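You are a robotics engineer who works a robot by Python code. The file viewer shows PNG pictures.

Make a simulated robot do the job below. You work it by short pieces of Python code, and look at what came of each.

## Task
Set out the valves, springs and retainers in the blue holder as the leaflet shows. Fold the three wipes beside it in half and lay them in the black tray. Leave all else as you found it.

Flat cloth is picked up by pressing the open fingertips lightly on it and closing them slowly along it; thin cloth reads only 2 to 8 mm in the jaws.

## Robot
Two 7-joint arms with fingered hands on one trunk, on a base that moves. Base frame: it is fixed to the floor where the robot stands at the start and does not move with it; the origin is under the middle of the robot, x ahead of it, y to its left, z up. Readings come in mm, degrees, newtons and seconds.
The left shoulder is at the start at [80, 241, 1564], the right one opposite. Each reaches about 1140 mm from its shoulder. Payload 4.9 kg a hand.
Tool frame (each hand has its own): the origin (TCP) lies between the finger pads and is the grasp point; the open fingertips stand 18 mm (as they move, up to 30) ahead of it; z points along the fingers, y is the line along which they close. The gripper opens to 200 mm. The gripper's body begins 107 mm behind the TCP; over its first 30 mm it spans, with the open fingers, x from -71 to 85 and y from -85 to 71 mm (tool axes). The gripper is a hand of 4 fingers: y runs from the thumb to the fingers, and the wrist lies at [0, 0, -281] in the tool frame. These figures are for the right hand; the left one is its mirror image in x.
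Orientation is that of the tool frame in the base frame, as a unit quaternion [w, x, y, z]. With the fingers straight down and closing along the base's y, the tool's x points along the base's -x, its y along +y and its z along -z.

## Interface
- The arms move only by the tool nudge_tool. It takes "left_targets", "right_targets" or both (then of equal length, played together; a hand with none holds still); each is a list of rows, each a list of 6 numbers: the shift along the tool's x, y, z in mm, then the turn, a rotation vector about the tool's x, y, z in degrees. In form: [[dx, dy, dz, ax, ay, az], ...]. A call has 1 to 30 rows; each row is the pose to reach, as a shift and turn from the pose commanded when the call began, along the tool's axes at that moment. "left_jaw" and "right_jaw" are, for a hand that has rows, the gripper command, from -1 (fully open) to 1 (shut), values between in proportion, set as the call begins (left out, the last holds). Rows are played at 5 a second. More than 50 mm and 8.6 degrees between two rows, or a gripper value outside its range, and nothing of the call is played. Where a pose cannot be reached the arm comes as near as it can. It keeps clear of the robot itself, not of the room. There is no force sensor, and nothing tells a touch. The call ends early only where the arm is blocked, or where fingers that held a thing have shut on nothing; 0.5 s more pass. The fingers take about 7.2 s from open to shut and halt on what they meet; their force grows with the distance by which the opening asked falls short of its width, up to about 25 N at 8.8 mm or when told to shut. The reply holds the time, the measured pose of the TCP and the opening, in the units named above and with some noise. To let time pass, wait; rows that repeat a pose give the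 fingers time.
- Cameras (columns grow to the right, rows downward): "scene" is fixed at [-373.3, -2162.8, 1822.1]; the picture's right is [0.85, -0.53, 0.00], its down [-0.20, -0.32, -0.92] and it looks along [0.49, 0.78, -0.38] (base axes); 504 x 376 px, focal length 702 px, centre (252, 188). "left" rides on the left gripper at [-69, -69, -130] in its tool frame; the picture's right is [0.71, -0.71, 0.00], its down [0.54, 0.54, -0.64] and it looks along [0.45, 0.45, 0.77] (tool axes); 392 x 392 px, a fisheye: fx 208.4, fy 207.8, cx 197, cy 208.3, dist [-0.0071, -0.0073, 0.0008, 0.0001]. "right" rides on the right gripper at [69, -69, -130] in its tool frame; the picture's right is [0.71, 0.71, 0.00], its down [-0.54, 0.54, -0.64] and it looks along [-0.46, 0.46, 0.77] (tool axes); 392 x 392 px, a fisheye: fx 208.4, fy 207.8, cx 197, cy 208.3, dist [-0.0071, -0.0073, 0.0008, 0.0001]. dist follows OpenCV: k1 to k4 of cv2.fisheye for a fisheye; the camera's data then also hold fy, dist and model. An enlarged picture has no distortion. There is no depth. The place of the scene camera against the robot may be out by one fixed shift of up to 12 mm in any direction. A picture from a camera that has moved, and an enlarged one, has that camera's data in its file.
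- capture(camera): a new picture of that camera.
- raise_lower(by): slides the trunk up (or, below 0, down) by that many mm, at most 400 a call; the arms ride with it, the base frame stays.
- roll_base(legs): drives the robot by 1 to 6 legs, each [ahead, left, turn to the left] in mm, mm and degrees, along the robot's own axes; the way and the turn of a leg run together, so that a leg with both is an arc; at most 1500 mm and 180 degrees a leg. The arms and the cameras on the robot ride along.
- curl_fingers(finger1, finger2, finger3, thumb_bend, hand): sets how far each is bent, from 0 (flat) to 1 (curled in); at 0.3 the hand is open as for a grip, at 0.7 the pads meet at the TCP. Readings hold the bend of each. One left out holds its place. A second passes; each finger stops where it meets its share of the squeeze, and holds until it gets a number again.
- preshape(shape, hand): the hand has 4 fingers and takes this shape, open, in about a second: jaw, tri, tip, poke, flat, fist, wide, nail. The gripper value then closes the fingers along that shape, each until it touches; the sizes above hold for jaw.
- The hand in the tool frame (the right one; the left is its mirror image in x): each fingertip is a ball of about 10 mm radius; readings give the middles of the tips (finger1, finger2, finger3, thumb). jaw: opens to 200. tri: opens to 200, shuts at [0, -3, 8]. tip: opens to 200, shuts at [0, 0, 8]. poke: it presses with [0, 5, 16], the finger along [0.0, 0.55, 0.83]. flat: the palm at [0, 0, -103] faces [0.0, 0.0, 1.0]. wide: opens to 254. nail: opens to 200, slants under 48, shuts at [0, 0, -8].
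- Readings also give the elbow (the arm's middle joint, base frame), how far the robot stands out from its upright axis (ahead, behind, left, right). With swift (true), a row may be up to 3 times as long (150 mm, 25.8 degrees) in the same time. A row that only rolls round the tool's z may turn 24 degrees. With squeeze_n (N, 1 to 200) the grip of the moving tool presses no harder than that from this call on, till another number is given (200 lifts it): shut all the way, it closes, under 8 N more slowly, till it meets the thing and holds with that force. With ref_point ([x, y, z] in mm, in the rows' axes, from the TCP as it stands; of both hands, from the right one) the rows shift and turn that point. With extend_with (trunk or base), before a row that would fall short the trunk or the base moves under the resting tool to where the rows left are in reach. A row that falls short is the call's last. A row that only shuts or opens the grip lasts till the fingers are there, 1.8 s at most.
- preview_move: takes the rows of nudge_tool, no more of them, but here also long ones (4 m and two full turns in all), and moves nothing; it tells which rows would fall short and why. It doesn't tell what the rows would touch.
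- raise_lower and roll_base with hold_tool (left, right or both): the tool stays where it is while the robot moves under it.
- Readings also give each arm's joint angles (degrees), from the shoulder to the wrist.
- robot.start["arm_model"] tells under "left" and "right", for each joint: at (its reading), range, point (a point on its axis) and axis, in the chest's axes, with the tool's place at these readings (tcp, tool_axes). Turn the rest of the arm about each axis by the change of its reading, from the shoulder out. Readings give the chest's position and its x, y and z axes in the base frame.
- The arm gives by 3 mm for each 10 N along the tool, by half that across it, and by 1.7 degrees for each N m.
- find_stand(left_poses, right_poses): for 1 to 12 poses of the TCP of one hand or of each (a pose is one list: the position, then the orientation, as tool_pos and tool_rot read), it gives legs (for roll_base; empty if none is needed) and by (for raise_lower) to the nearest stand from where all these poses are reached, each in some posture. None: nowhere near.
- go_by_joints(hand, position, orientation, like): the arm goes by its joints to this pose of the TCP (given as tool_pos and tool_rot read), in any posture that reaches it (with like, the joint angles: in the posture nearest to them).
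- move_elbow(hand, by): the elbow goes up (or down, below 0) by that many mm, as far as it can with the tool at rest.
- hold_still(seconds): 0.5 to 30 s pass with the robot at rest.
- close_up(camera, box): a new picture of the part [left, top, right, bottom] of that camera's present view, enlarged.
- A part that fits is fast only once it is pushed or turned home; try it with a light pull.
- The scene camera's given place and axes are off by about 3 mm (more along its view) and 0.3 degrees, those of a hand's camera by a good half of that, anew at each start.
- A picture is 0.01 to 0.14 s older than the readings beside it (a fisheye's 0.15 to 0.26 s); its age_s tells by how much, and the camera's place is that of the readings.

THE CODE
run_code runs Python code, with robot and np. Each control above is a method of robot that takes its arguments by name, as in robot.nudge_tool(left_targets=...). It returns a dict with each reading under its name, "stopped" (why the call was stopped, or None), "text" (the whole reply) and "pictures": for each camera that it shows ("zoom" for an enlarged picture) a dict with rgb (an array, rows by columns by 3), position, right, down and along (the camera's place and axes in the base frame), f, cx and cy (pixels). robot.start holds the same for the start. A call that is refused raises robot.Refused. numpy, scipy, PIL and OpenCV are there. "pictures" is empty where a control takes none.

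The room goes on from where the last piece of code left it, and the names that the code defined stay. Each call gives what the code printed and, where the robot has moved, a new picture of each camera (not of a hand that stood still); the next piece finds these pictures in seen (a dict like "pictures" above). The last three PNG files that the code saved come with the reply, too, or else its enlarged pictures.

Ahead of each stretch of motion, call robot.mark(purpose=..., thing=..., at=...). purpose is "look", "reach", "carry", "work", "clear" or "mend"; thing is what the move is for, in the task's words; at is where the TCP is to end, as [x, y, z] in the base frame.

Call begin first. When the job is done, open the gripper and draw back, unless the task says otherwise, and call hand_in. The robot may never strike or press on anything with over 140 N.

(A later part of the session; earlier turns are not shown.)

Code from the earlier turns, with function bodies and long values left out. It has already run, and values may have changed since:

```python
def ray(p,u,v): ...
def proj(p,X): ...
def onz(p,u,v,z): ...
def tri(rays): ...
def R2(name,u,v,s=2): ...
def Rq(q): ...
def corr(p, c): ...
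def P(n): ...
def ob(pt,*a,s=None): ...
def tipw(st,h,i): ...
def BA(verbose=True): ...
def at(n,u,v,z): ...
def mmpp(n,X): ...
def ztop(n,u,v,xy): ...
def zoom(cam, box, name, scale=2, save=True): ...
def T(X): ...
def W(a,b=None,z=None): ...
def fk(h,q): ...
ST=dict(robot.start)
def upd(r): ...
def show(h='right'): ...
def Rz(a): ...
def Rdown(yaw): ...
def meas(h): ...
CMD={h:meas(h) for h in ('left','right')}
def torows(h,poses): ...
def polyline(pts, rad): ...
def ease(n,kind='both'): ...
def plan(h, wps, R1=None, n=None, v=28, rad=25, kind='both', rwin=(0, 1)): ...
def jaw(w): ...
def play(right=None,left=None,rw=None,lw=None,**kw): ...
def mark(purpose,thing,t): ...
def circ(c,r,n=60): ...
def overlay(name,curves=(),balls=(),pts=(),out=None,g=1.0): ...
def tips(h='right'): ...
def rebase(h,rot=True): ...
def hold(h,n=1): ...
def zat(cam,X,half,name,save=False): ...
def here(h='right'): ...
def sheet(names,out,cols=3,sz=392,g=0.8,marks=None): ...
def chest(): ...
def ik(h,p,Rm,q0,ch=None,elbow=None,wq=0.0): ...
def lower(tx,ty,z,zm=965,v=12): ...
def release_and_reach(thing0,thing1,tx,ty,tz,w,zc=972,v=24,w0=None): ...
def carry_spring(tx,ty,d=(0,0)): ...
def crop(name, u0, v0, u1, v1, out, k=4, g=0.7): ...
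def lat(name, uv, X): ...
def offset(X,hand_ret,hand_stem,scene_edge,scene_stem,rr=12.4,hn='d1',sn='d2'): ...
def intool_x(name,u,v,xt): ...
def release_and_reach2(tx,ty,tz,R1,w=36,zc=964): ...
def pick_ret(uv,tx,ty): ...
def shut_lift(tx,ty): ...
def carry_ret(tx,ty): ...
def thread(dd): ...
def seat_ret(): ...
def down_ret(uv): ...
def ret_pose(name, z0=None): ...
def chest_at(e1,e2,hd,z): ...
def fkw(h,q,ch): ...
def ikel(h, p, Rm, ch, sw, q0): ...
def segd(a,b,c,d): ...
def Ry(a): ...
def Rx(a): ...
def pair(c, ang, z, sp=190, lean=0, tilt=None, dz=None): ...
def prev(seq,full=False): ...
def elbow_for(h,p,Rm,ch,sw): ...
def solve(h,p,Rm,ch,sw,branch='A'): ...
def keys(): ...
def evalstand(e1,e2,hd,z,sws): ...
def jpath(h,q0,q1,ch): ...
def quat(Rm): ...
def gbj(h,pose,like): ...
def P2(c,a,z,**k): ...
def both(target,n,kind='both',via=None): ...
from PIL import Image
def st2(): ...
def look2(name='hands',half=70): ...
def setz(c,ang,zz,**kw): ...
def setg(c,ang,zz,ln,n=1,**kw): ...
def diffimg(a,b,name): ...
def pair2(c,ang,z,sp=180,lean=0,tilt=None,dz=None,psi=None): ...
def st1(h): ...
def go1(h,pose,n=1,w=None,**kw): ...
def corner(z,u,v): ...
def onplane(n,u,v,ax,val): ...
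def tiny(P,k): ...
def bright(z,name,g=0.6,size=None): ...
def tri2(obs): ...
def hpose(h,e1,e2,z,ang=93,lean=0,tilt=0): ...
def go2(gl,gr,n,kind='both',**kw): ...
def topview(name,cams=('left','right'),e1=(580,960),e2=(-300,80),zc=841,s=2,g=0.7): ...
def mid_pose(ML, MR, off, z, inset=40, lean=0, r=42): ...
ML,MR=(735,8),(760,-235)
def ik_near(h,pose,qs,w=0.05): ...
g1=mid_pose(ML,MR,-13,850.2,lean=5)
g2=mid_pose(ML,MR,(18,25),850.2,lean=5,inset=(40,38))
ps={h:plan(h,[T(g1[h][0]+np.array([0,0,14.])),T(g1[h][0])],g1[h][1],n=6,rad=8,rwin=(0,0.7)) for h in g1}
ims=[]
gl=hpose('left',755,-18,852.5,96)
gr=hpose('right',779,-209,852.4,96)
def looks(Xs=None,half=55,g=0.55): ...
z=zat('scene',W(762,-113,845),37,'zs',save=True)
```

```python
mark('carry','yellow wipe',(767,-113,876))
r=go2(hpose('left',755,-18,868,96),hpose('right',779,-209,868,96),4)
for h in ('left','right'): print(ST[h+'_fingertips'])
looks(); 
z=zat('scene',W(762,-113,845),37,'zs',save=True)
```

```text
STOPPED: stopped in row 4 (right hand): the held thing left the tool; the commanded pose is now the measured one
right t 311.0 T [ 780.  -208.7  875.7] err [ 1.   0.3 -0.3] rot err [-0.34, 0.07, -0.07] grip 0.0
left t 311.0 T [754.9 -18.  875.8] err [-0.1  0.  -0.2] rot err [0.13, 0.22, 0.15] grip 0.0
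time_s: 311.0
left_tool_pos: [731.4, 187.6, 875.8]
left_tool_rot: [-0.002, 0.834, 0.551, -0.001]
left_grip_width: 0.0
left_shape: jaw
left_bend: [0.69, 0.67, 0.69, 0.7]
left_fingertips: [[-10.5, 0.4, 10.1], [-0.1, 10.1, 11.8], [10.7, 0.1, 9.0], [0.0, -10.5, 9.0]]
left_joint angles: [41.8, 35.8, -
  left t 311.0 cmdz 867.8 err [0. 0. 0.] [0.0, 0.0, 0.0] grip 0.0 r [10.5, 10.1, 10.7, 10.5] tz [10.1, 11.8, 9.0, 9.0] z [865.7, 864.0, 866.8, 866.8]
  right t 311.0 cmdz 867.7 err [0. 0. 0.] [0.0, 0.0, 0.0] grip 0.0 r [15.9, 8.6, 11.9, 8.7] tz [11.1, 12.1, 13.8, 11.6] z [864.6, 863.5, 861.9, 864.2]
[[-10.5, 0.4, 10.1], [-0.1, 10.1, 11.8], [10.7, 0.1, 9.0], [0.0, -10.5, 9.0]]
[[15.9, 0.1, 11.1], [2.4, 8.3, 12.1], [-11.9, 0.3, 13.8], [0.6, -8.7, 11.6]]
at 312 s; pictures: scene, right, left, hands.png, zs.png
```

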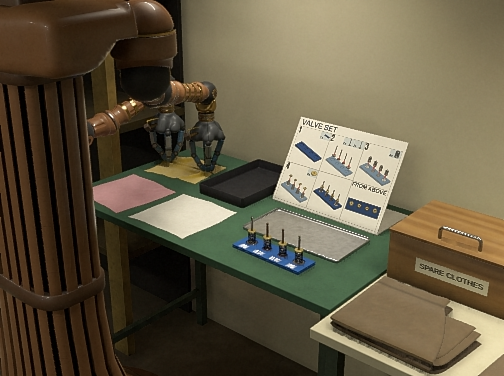

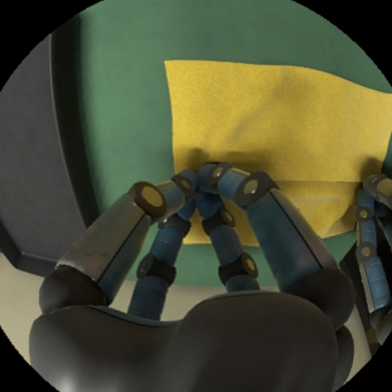

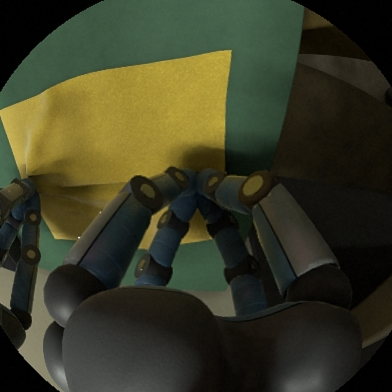

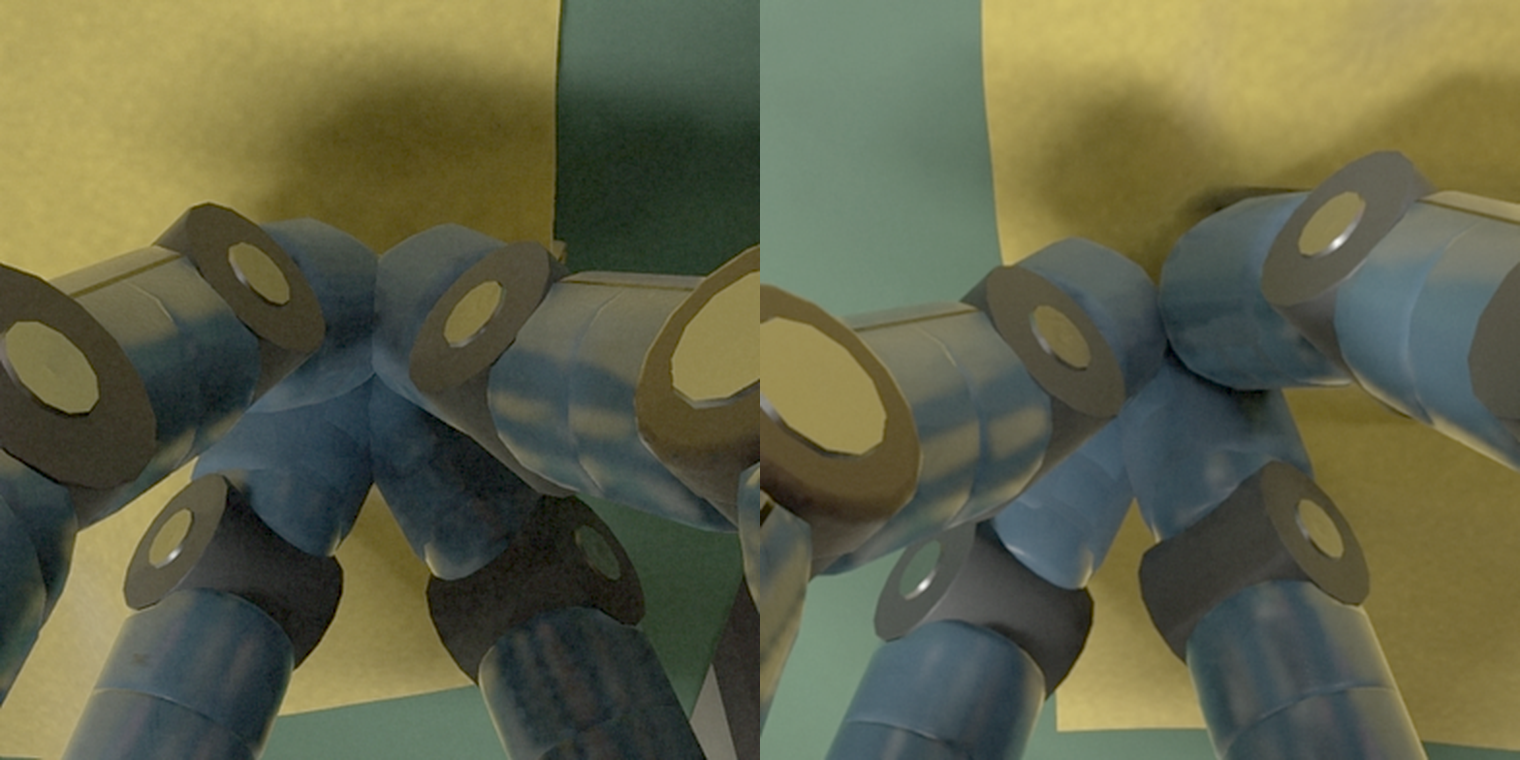

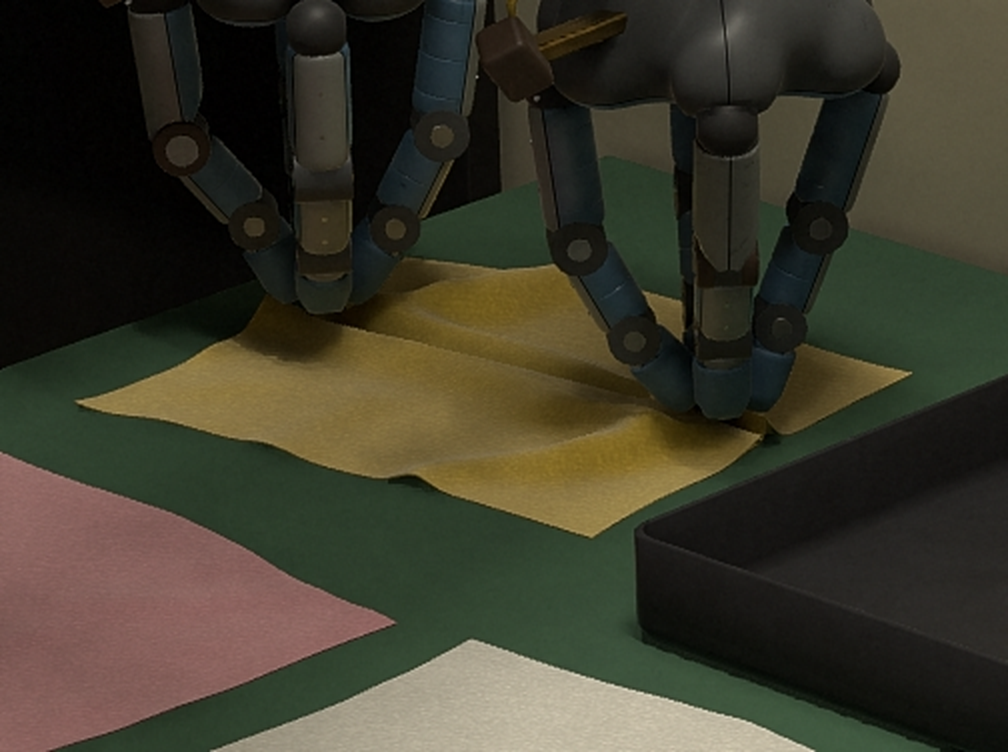

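```python
ims=[]
for h in ('left','right'):
    p,Rm=meas(h); z=zat('scene',p+Rm@np.array([0,0,20]),13,'z'+h)
    ims.append(np.array(Image.fromarray(np.clip((z['rgb']/255.)**0.6*255,0,255).astype(np.uint8)).resize((806,601),Image.LANCZOS)))
ims2=[]
for cam,h in (('right','left'),('left','right')):
    p,Rm=meas(h); z=zat(cam,p+Rm@np.array([0,0,20]),36,'zz')
    ims2.append(np.array(Image.fromarray(np.clip((z['rgb']/255.)**0.6*255,0,255).astype(np.uint8)).resize((806,806),Image.LANCZOS)))
Image.fromarray(np.vstack([np.hstack(ims),np.hstack(ims2)])).save('hands.png')
```

```text
at 314 s; pictures: hands.png
```

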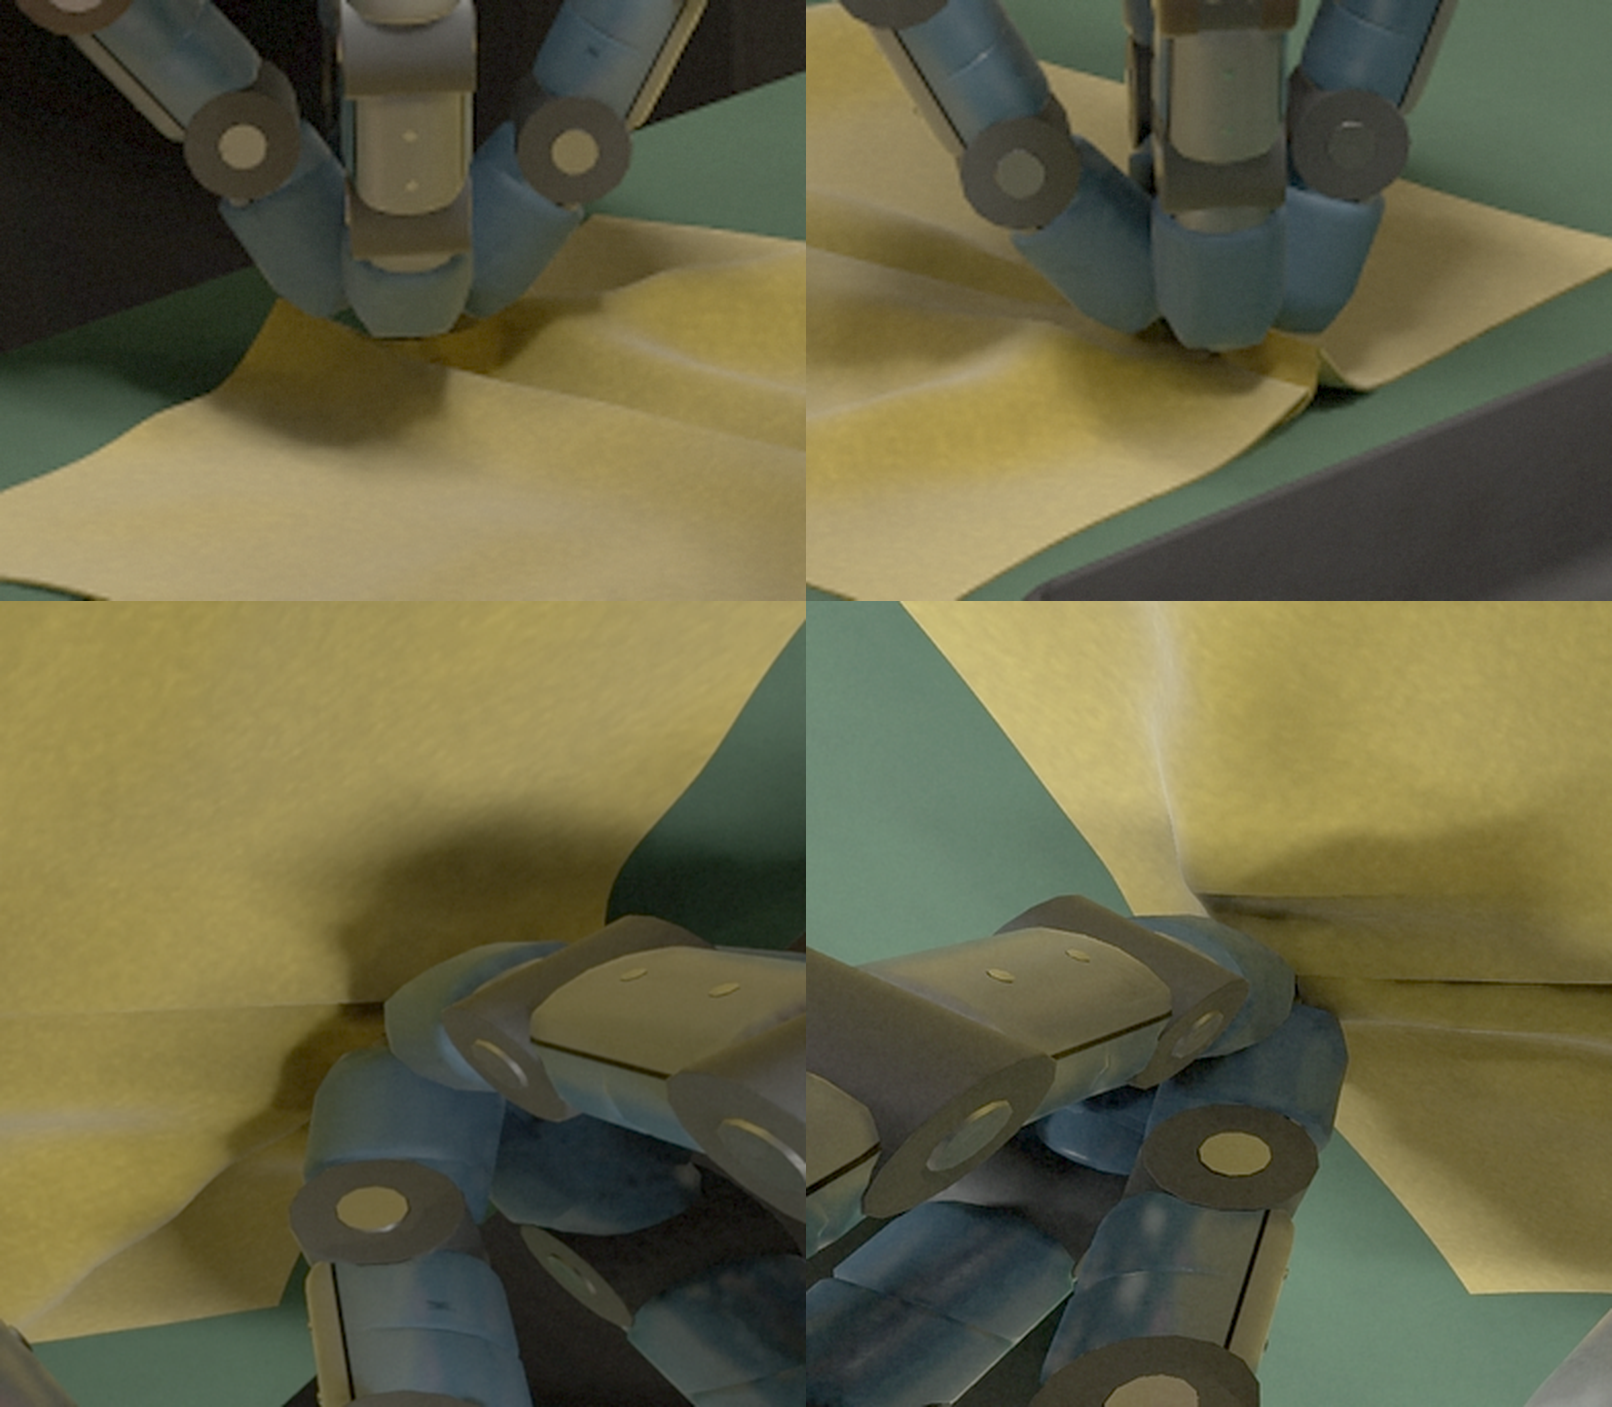

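```python
for h in ('left','right'): rebase(h)
mark('mend','yellow wipe',(670,-118,858))
A={'left':hpose('left',688,-32,851.0,96),'right':hpose('right',718,-207,851.0,96)}
B={'left':hpose('left',643,-24,851.0,96),'right':hpose('right',662,-208,851.0,96)}
print(prev([A,B]))
ps={h:plan(h,[T(CMD[h][0]+np.array([0,0,12.])),T(A[h][0]+np.array([0,0,28.])),T(A[h][0]+np.array([0,0,8.]))],A[h][1],n=6,rad=12) for h in A}
r=play(left=ps['left'],right=ps['right'],lw=16,rw=16,squeeze_n=8); st1('left'); st1('right')
A={'left':hpose('left',688,-32,849.0,96),'right':hpose('right',718,-207,849.0,96)}
B={'left':hpose('left',643,-24,849.0,96),'right':hpose('right',662,-208,849.0,96)}
if not r['stopped']:
    ps={h:plan(h,[T(A[h][0])],A[h][1],n=2) for h in A}
    for h in A:
        keep=CMD[h]; CMD[h]=A[h]; ps[h]+=plan(h,[T(B[h][0])],n=12); CMD[h]=keep
    r=play(left=ps['left'],right=ps['right']); st1('left'); st1('right')
topview('top')
z=zat('scene',W(742,-113,845),37,'zs',save=True)
```

```text
every row is in reach
right t 315.4 T [ 716.6 -208.   866.8] err [-1.4 -1.  -0.2] rot err [-0.11, 0.02, -0.18] grip 16.2
left t 315.4 T [687.8 -32.3 866.9] err [-0.2 -0.3 -0.1] rot err [0.13, 0.22, 0.15] grip 17.2
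  left t 315.4 cmdz 859.0 err [-0.2 -0.3 -0.1] [0.3, 0.0, -0.2] grip 17.2 r [17.9, 17.9, 18.0, 17.6] tz [8.0, 8.1, 8.3, 8.1] z [858.9, 858.7, 858.6, 858.9]
  right t 315.4 cmdz 859.0 err [-1.4 -1.  -0.2] [0.1, -0.0, 0.2] grip 16.2 r [17.8, 17.3, 18.9, 18.1] tz [8.1, 7.6, 7.4, 8.5] z [858.7, 859.2, 859.4, 858.3]
right t 318.6 T [ 662.1 -208.7  859.7] err [ 0.1 -0.7  2.7] rot err [-0.05, -0.22, -0.07] grip 15.9
left t 318.6 T [644.7 -24.8 859.9] err [ 1.7 -0.8  2.9] rot err [0.13, -0.19, 0.15] grip 16.3
  left t 318.6 cmdz 849.0 err [ 1.7 -0.8  2.9] [-0.1, 0.2, -0.2] grip 16.3 r [16.3, 17.9, 18.0, 17.6] tz [8.1, 8.1, 8.3, 8.1] z [851.7, 851.8, 851.7, 851.8]
  right t 318.6 cmdz 849.0 err [ 0.1 -0.7  2.7] [-0.0, -0.2, 0.1] grip 15.9 r [17.8, 17.3, 18.9, 18.1] tz [8.1, 7.6, 7.4, 8.5] z [851.5, 852.1, 852.4, 851.2]
at 319 s; pictures: scene, right, left, top.png, zs.png
```

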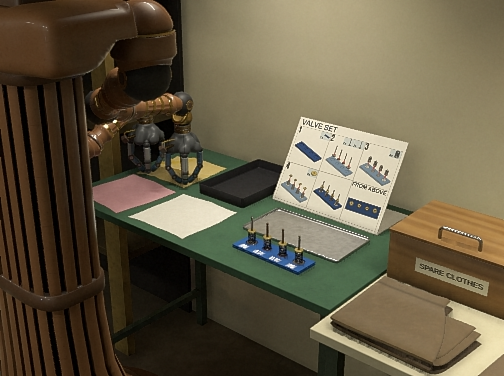

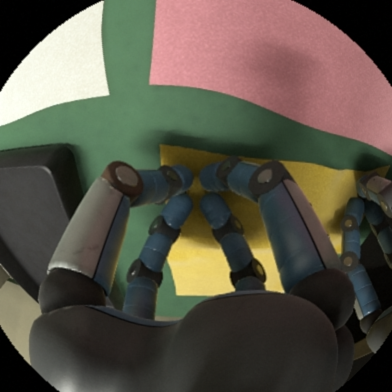

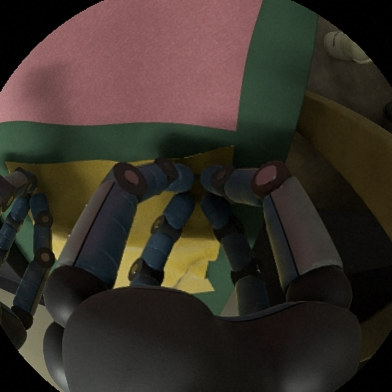

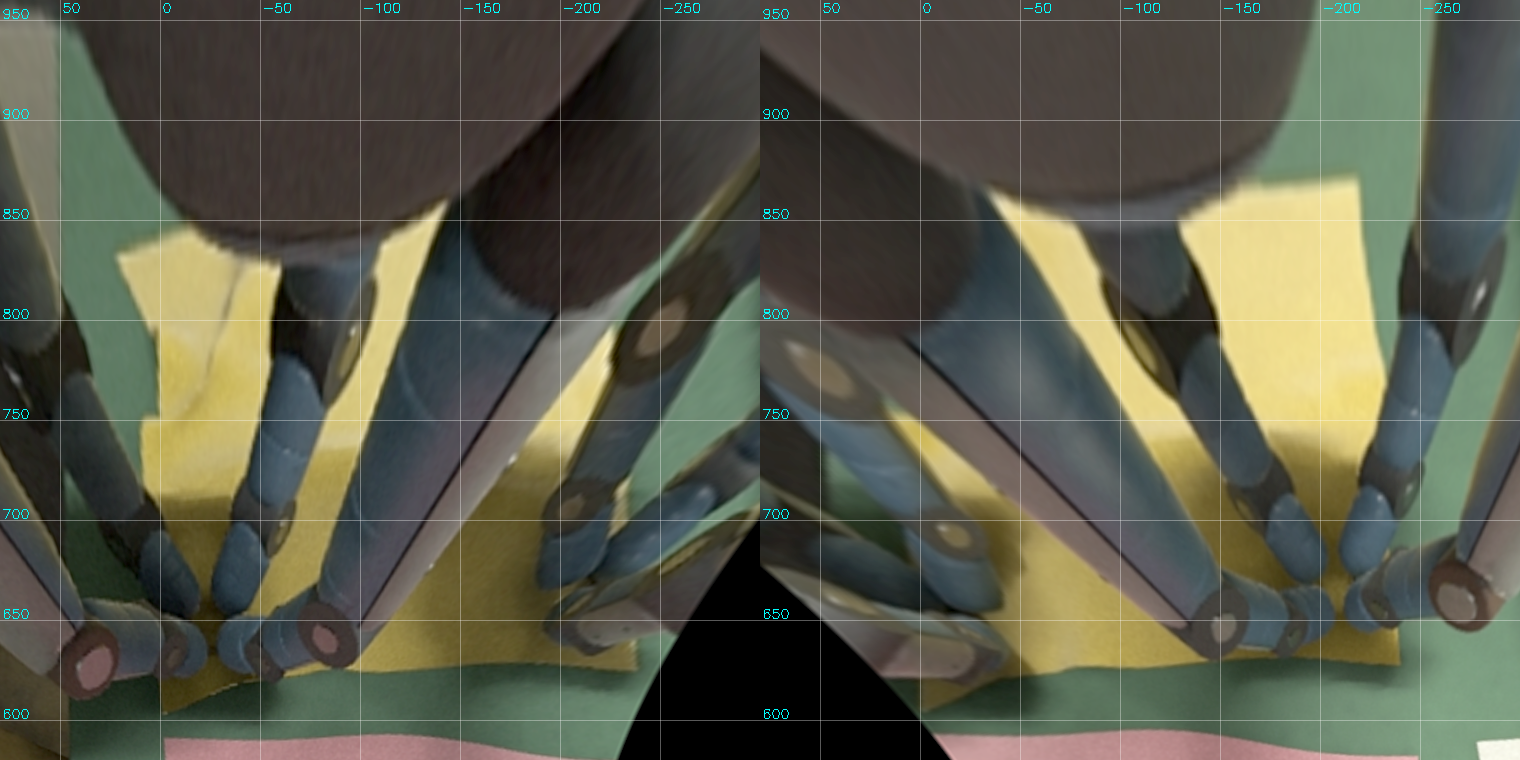

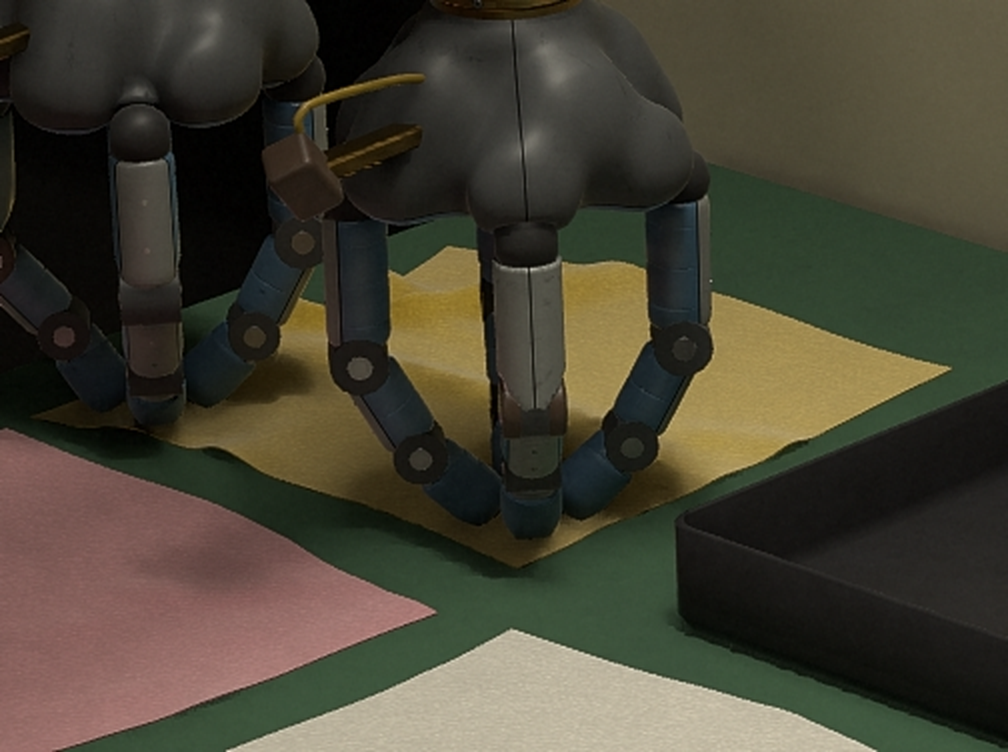

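```python
PSI={'left':-16,'right':-16}
ML,MR=(727,8),(749.5,-233)
def mid_tip(ML,MR,off,z,inset=22,lean=0,r=31):
    # z = middle height of the thumb tip (near side), which is the lower one for lean>0
    ML=np.array(ML,float); MR=np.array(MR,float); u=(ML-MR)/np.linalg.norm(ML-MR); a=np.array([u[1],-u[0]]); ang=np.degrees(np.arctan2(u[1],u[0]))
    zc=z+r*abs(np.sin(np.radians(lean)))
    ins=inset if np.ndim(inset) else (inset,inset); of=off if np.ndim(off) else (off,off)
    cl=ML-u*ins[0]+a*of[0]; cr=MR+u*ins[1]+a*of[1]
    return {'left':hpose('left',cl[0],cl[1],zc,ang,lean),'right':hpose('right',cr[0],cr[1],zc,ang,lean)}
g=mid_tip(ML,MR,0,885,lean=3)
print(prev([g,mid_tip(ML,MR,0,850,lean=3),mid_tip(ML,MR,22,850,lean=3)]))
mark('reach','yellow wipe',(738,-112,893))
ps={h:plan(h,[T(CMD[h][0]+np.array([0,0,34.])),T(g[h][0])],g[h][1],n=12,rad=20,rwin=(0.08,1)) for h in g}
r=play(left=ps['left'],right=ps['right'])
if not r['stopped']:
    for h in ('right','left'): r=upd(robot.preshape(shape='tip',hand=h)); print(ST[h+'_fingertips'])
    print(prev([mid_tip(ML,MR,0,850,lean=3),mid_tip(ML,MR,22,850,lean=3)]))
topview('top')
z=zat('scene',W(742,-113,885),50,'zs',save=True)
```

```text
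every row is in reach
right t 321.5 T [ 746.  -211.4  895. ] err [-1.  -0.3  0.4] rot err [-0.05, -0.27, 0.04] grip 16.1
left t 321.5 T [727.9 -14.  895.1] err [-0.7 -0.1  0.5] rot err [-0.05, 0.24, 0.04] grip 16.5
[[138.2, 0.2, -6.4], [0.3, 107.8, 9.2], [-141.7, -0.1, -8.6], [0.4, -108.2, 9.0]]
[[-141.0, -0.4, -8.6], [0.3, 106.7, 9.0], [136.8, 1.0, -4.7], [0.0, -107.9, 9.9]]
every row is in reach
at 323 s; pictures: scene, right, left, top.png, zs.png
```

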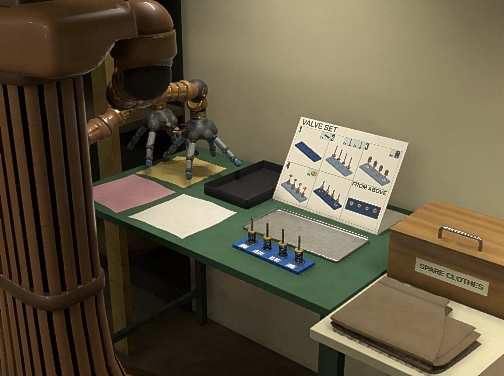

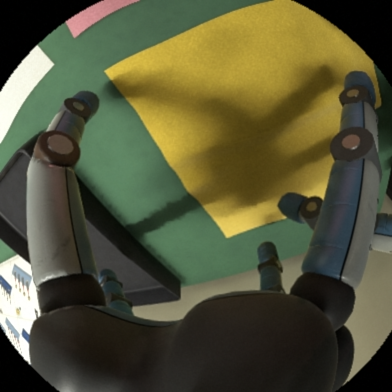

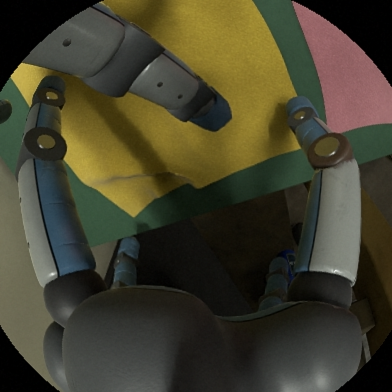

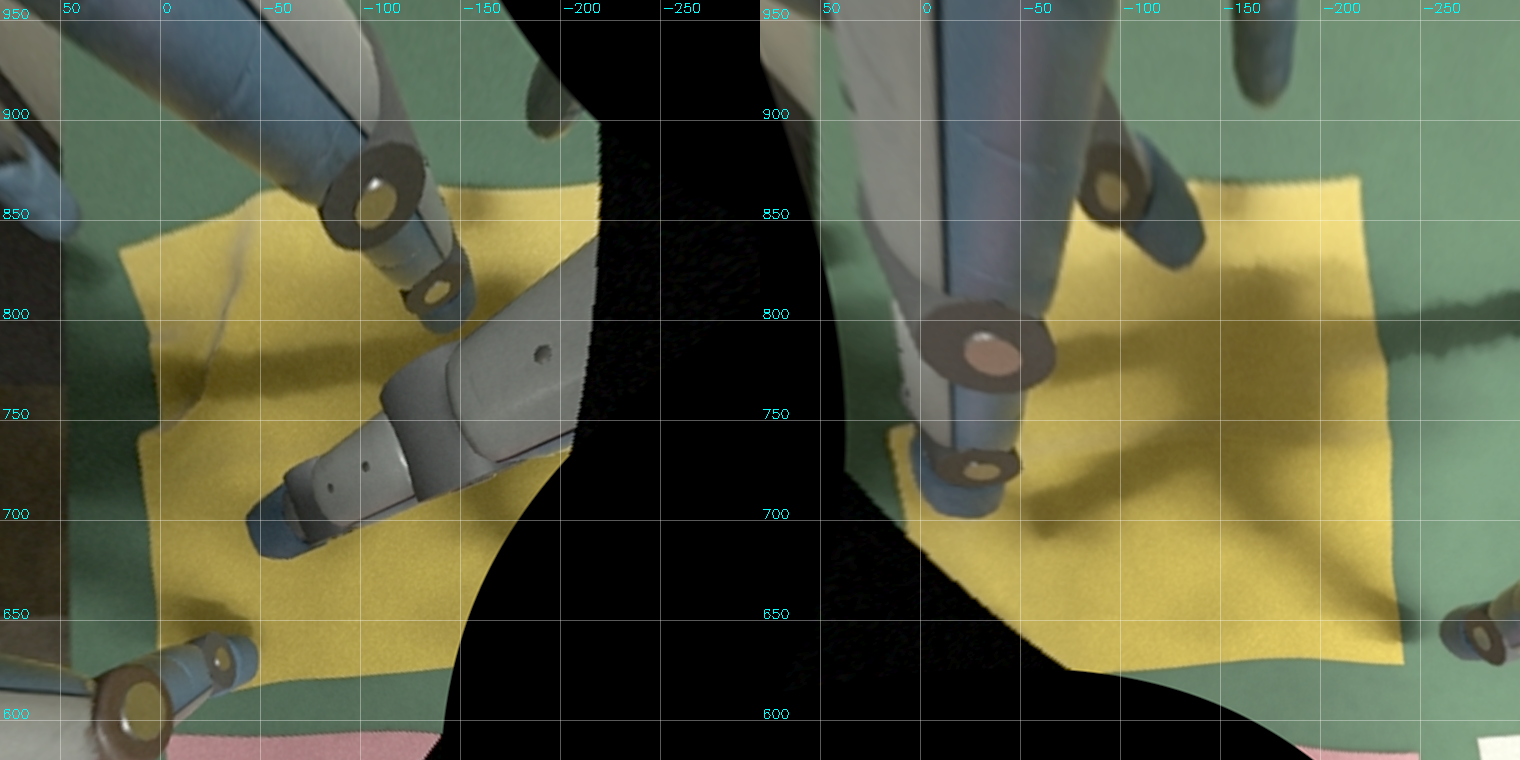

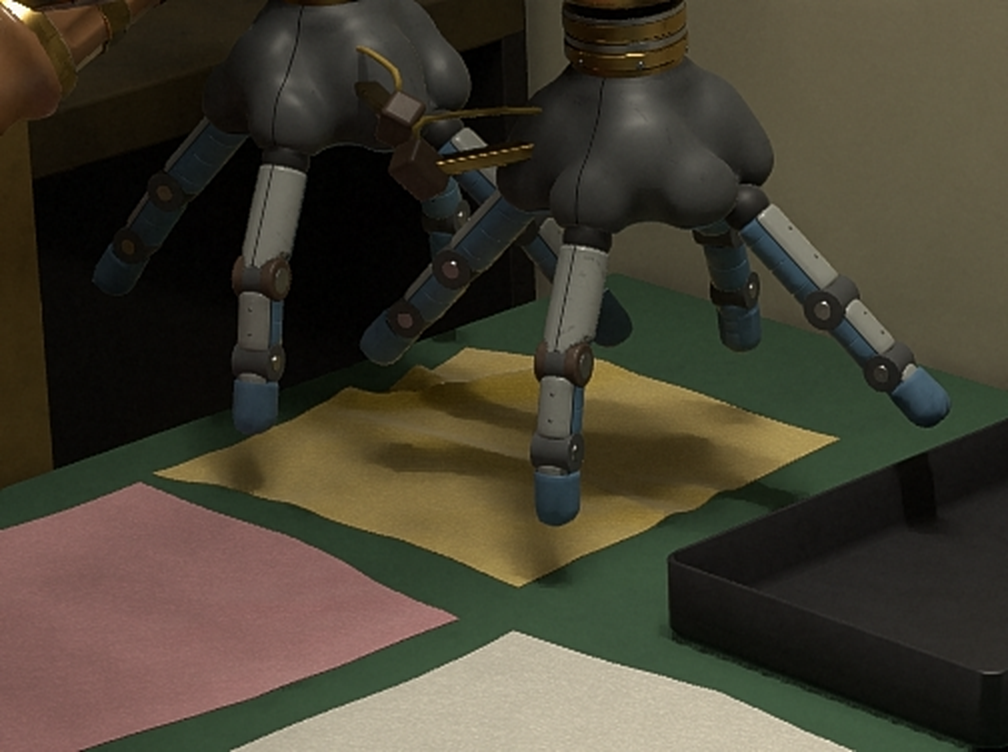

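```python
INS=(27,20)
g=mid_tip(ML,MR,1,858,INS,lean=2,r=33)
ps={h:plan(h,[T(g[h][0])],g[h][1],n=20) for h in g}
r=play(left=ps['left'],right=ps['right'],lw=46,rw=46,squeeze_n=12); st1('left'); st1('right')
if ST['left_grip_width']>48.5 or ST['right_grip_width']>48.5:
    r=play(left=hold('left',3),right=hold('right',3))
g=mid_tip(ML,MR,1,849.8,INS,lean=2,r=33)
r=go2(g['left'],g['right'],2)
mark('work','yellow wipe',(750,-112,858))
g=mid_tip(ML,MR,12,849.8,INS,lean=2,r=22)
r=go2(g['left'],g['right'],4,kind='lin' if False else 'both',lw=24,rw=24)
for h in ('left','right'): print(ST[h+'_fingertips'])
def side(half=13):
    ims=[]
    for h in ('left','right'):
        p,Rm=meas(h); z=zat('scene',p+Rm@np.array([0,0,10]),half,'s'+h)
        ims.append(np.array(Image.fromarray(np.clip((z['rgb']/255.)**0.6*255,0,255).astype(np.uint8)).resize((760,567),Image.LANCZOS)))
    Image.fromarray(np.hstack(ims)).save('side.png')
looks(); side(); topview('top')
```

```text
right t 330.3 T [ 747.  -213.5  868. ] err [-1.4 -0.5  0.9] rot err [0.05, 0.07, 0.04] grip 47.6
left t 330.3 T [730.6 -19.1 867.2] err [ 0.4 -0.3  0.1] rot err [-0.2, -0.18, -0.06] grip 44.4
  left t 330.3 cmdz 859.1 err [ 0.4 -0.3  0.1] [-0.0, -0.3, 0.1] grip 44.4 r [146.2, 32.7, 144.8, 32.5] tz [-13.6, 8.2, -12.7, 9.1] z [882.9, 860.1, 877.8, 857.0]
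  right t 330.3 cmdz 859.1 err [-1.4 -0.5  0.9] [0.0, 0.1, -0.0] grip 47.6 r [146.1, 33.1, 146.2, 32.7] tz [-13.1, 7.8, -12.6, 8.0] z [879.9, 861.3, 881.8, 858.9]
  left t 331.2 cmdz 850.9 err [-0.5 -0.6  2.1] [0.4, 0.1, -0.0] grip 44.8 r [146.2, 32.7, 144.8, 32.4] tz [-13.6, 8.2, -12.7, 8.0] z [875.7, 853.7, 872.6, 852.2]
  right t 331.2 cmdz 850.9 err [-1.4 -0.7  0.9] [0.1, 0.0, -0.0] grip 47.5 r [146.1, 33.1, 146.2, 32.5] tz [-13.1, 7.8, -12.6, 6.6] z [871.6, 853.0, 873.7, 852.2]
STOPPED: stopped in row 4 (right hand): the held thing left the tool; the commanded pose is now the measured one
right t 333.0 T [ 759.6 -215.6  860.9] err [ 0.3 -3.6  2.3] rot err [-0.65, -0.59, -0.84] grip 20.8
left t 333.0 T [741.2 -18.  859.1] err [-0.  -0.2  0.5] rot err [0.0, 0.23, -0.06] grip 27.3
time_s: 333.0
left_tool_pos: [718.2, 183.9, 859.1]
left_tool_rot: [0.01, 0.446, 0.895, 0.012]
left_grip_width: 27.3
left_shape: tip
left_bend: [0.13, 0.74, 0.15, 0.65]
left_fingertips: [[-133.5, -0.5, -3.1], [0.3, 5.7, -1.2], [128.8, -0.4, -0.1], [-0.2, -14.8, 1.9]]
left_joint angles: [42.9, 3
  left t 333.0 cmdz 851.1 err [0. 0. 0.] [0.0, 0.0, 0.0] grip 27.3 r [133.5, 5.7, 128.8, 14.8] tz [-3.1, -1.2, -0.1, 1.9] z [863.1, 860.5, 858.3, 856.8]
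  right t 333.0 cmdz 852.9 err [0. 0. 0.] [0.0, 0.0, 0.0] grip 20.8 r [116.3, 7.6, 135.8, 10.8] tz [6.5, 0.0, -6.0, 2.6] z [851.5, 861.2, 870.2, 857.9]
[[-133.5, -0.5, -3.1], [0.3, 5.7, -1.2], [128.8, -0.4, -0.1], [-0.2, -14.8, 1.9]]
[[116.3, -0.1, 6.5], [0.4, 7.6, 0.0], [-135.8, -1.3, -6.0], [-0.7, -10.8, 2.6]]
at 333 s; pictures: scene, right, left, hands.png, side.png, top.png
```

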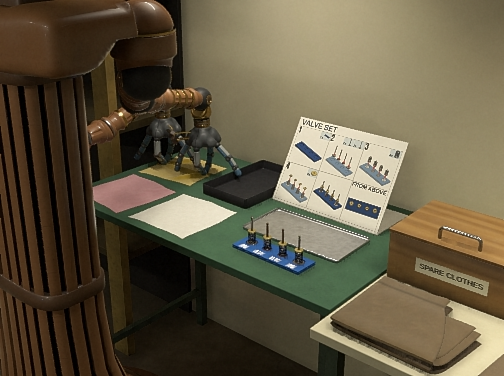

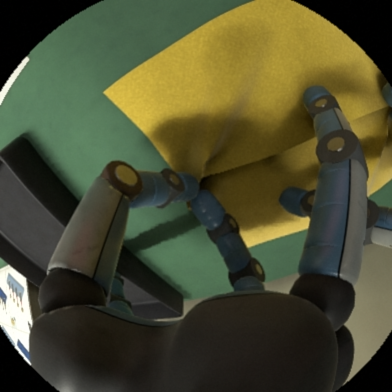

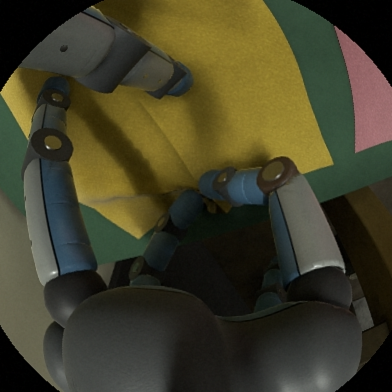

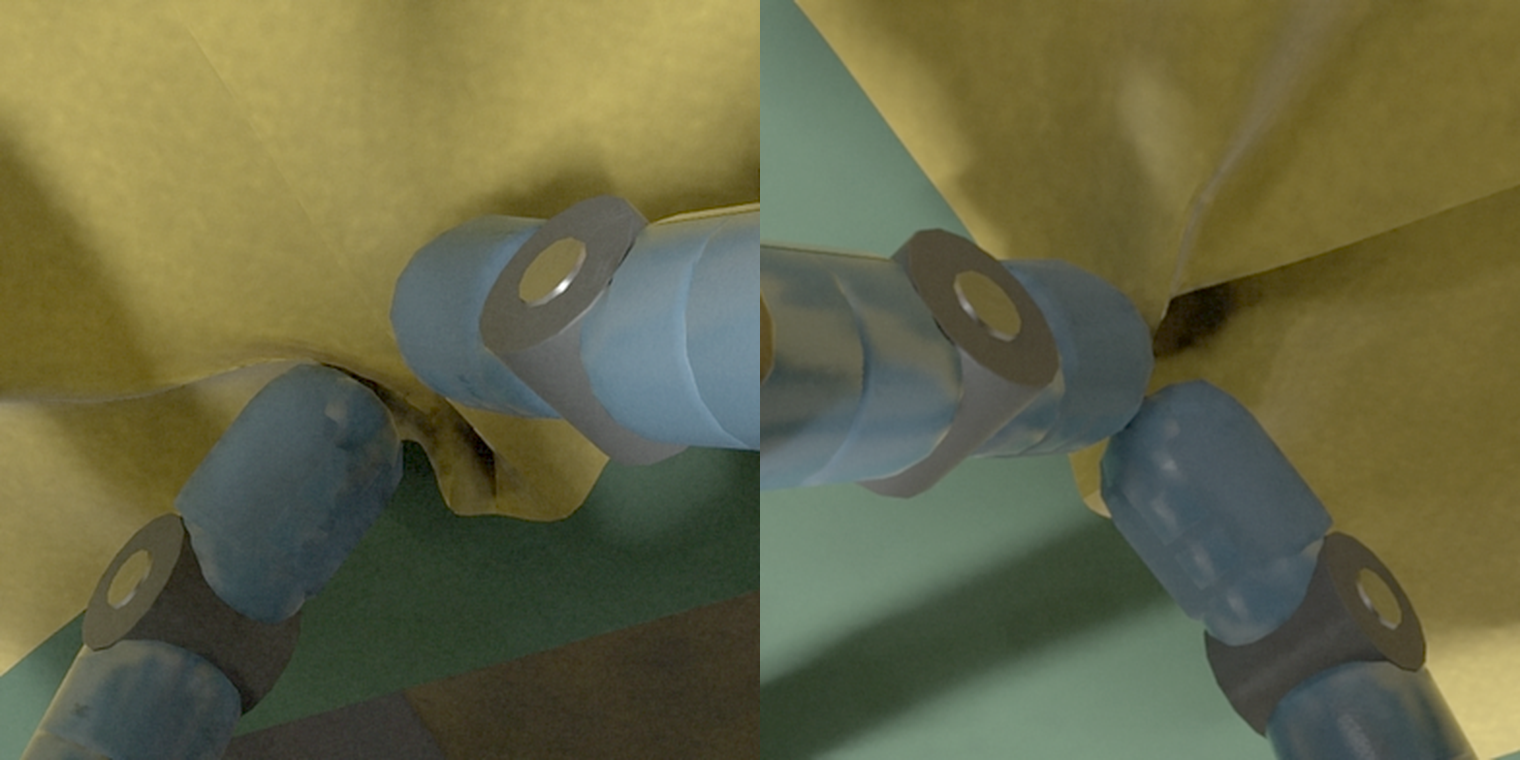

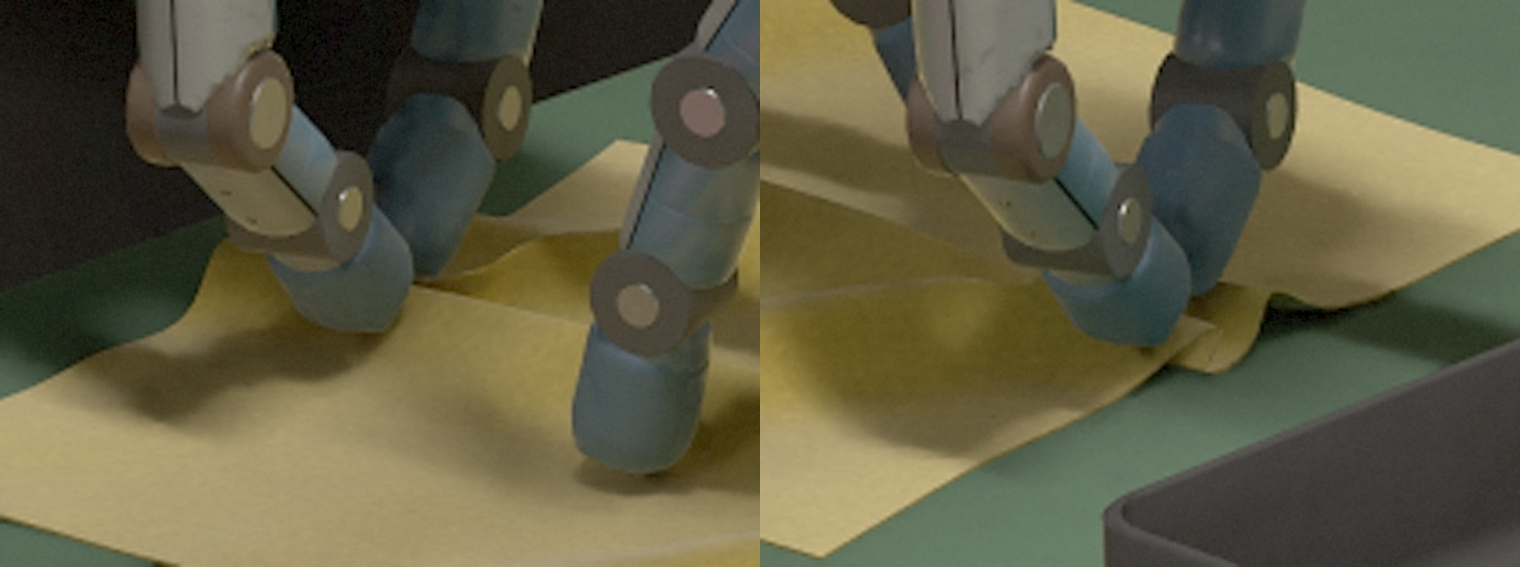

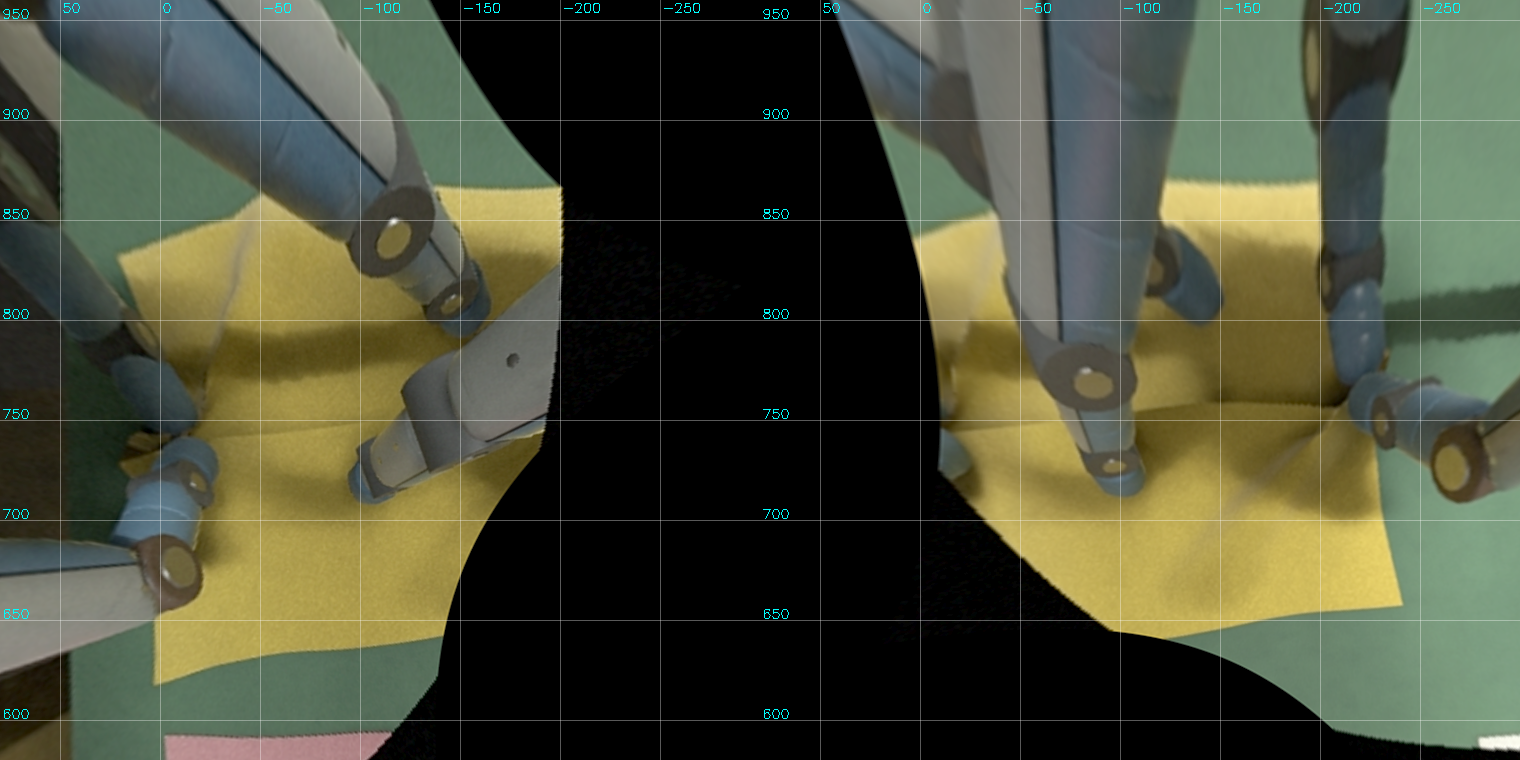

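```python
r=upd(robot.hold_still(seconds=0.5)); st1('left'); st1('right')
for h in ('left','right'): print(ST[h+'_fingertips'])
looks(); side()
z=zat('scene',W(742,-113,845),37,'zs',save=True)
```

```text
left t 333.6 cmdz 851.1 err [-0.3  0.6  0.3] [-0.1, 0.1, 0.0] grip 19.4 r [123.3, 10.8, 126.8, 17.1] tz [3.2, 3.5, 1.9, 6.0] z [857.0, 856.2, 856.7, 852.9]
  right t 333.6 cmdz 852.9 err [-0.7  1.9 -0.6] [0.1, 0.5, -0.2] grip 23.6 r [145.6, 21.6, 143.8, 20.1] tz [-12.9, 7.6, -11.2, 7.6] z [870.7, 853.4, 873.9, 852.0]
[[-123.3, -0.2, 3.2], [0.2, 10.8, 3.5], [126.8, -0.5, 1.9], [-0.4, -17.1, 6.0]]
[[145.6, 0.3, -12.9], [0.0, 21.6, 7.6], [-143.8, 0.3, -11.2], [0.4, -20.1, 7.6]]
at 334 s; pictures: scene, right, left, hands.png, side.png, zs.png
```

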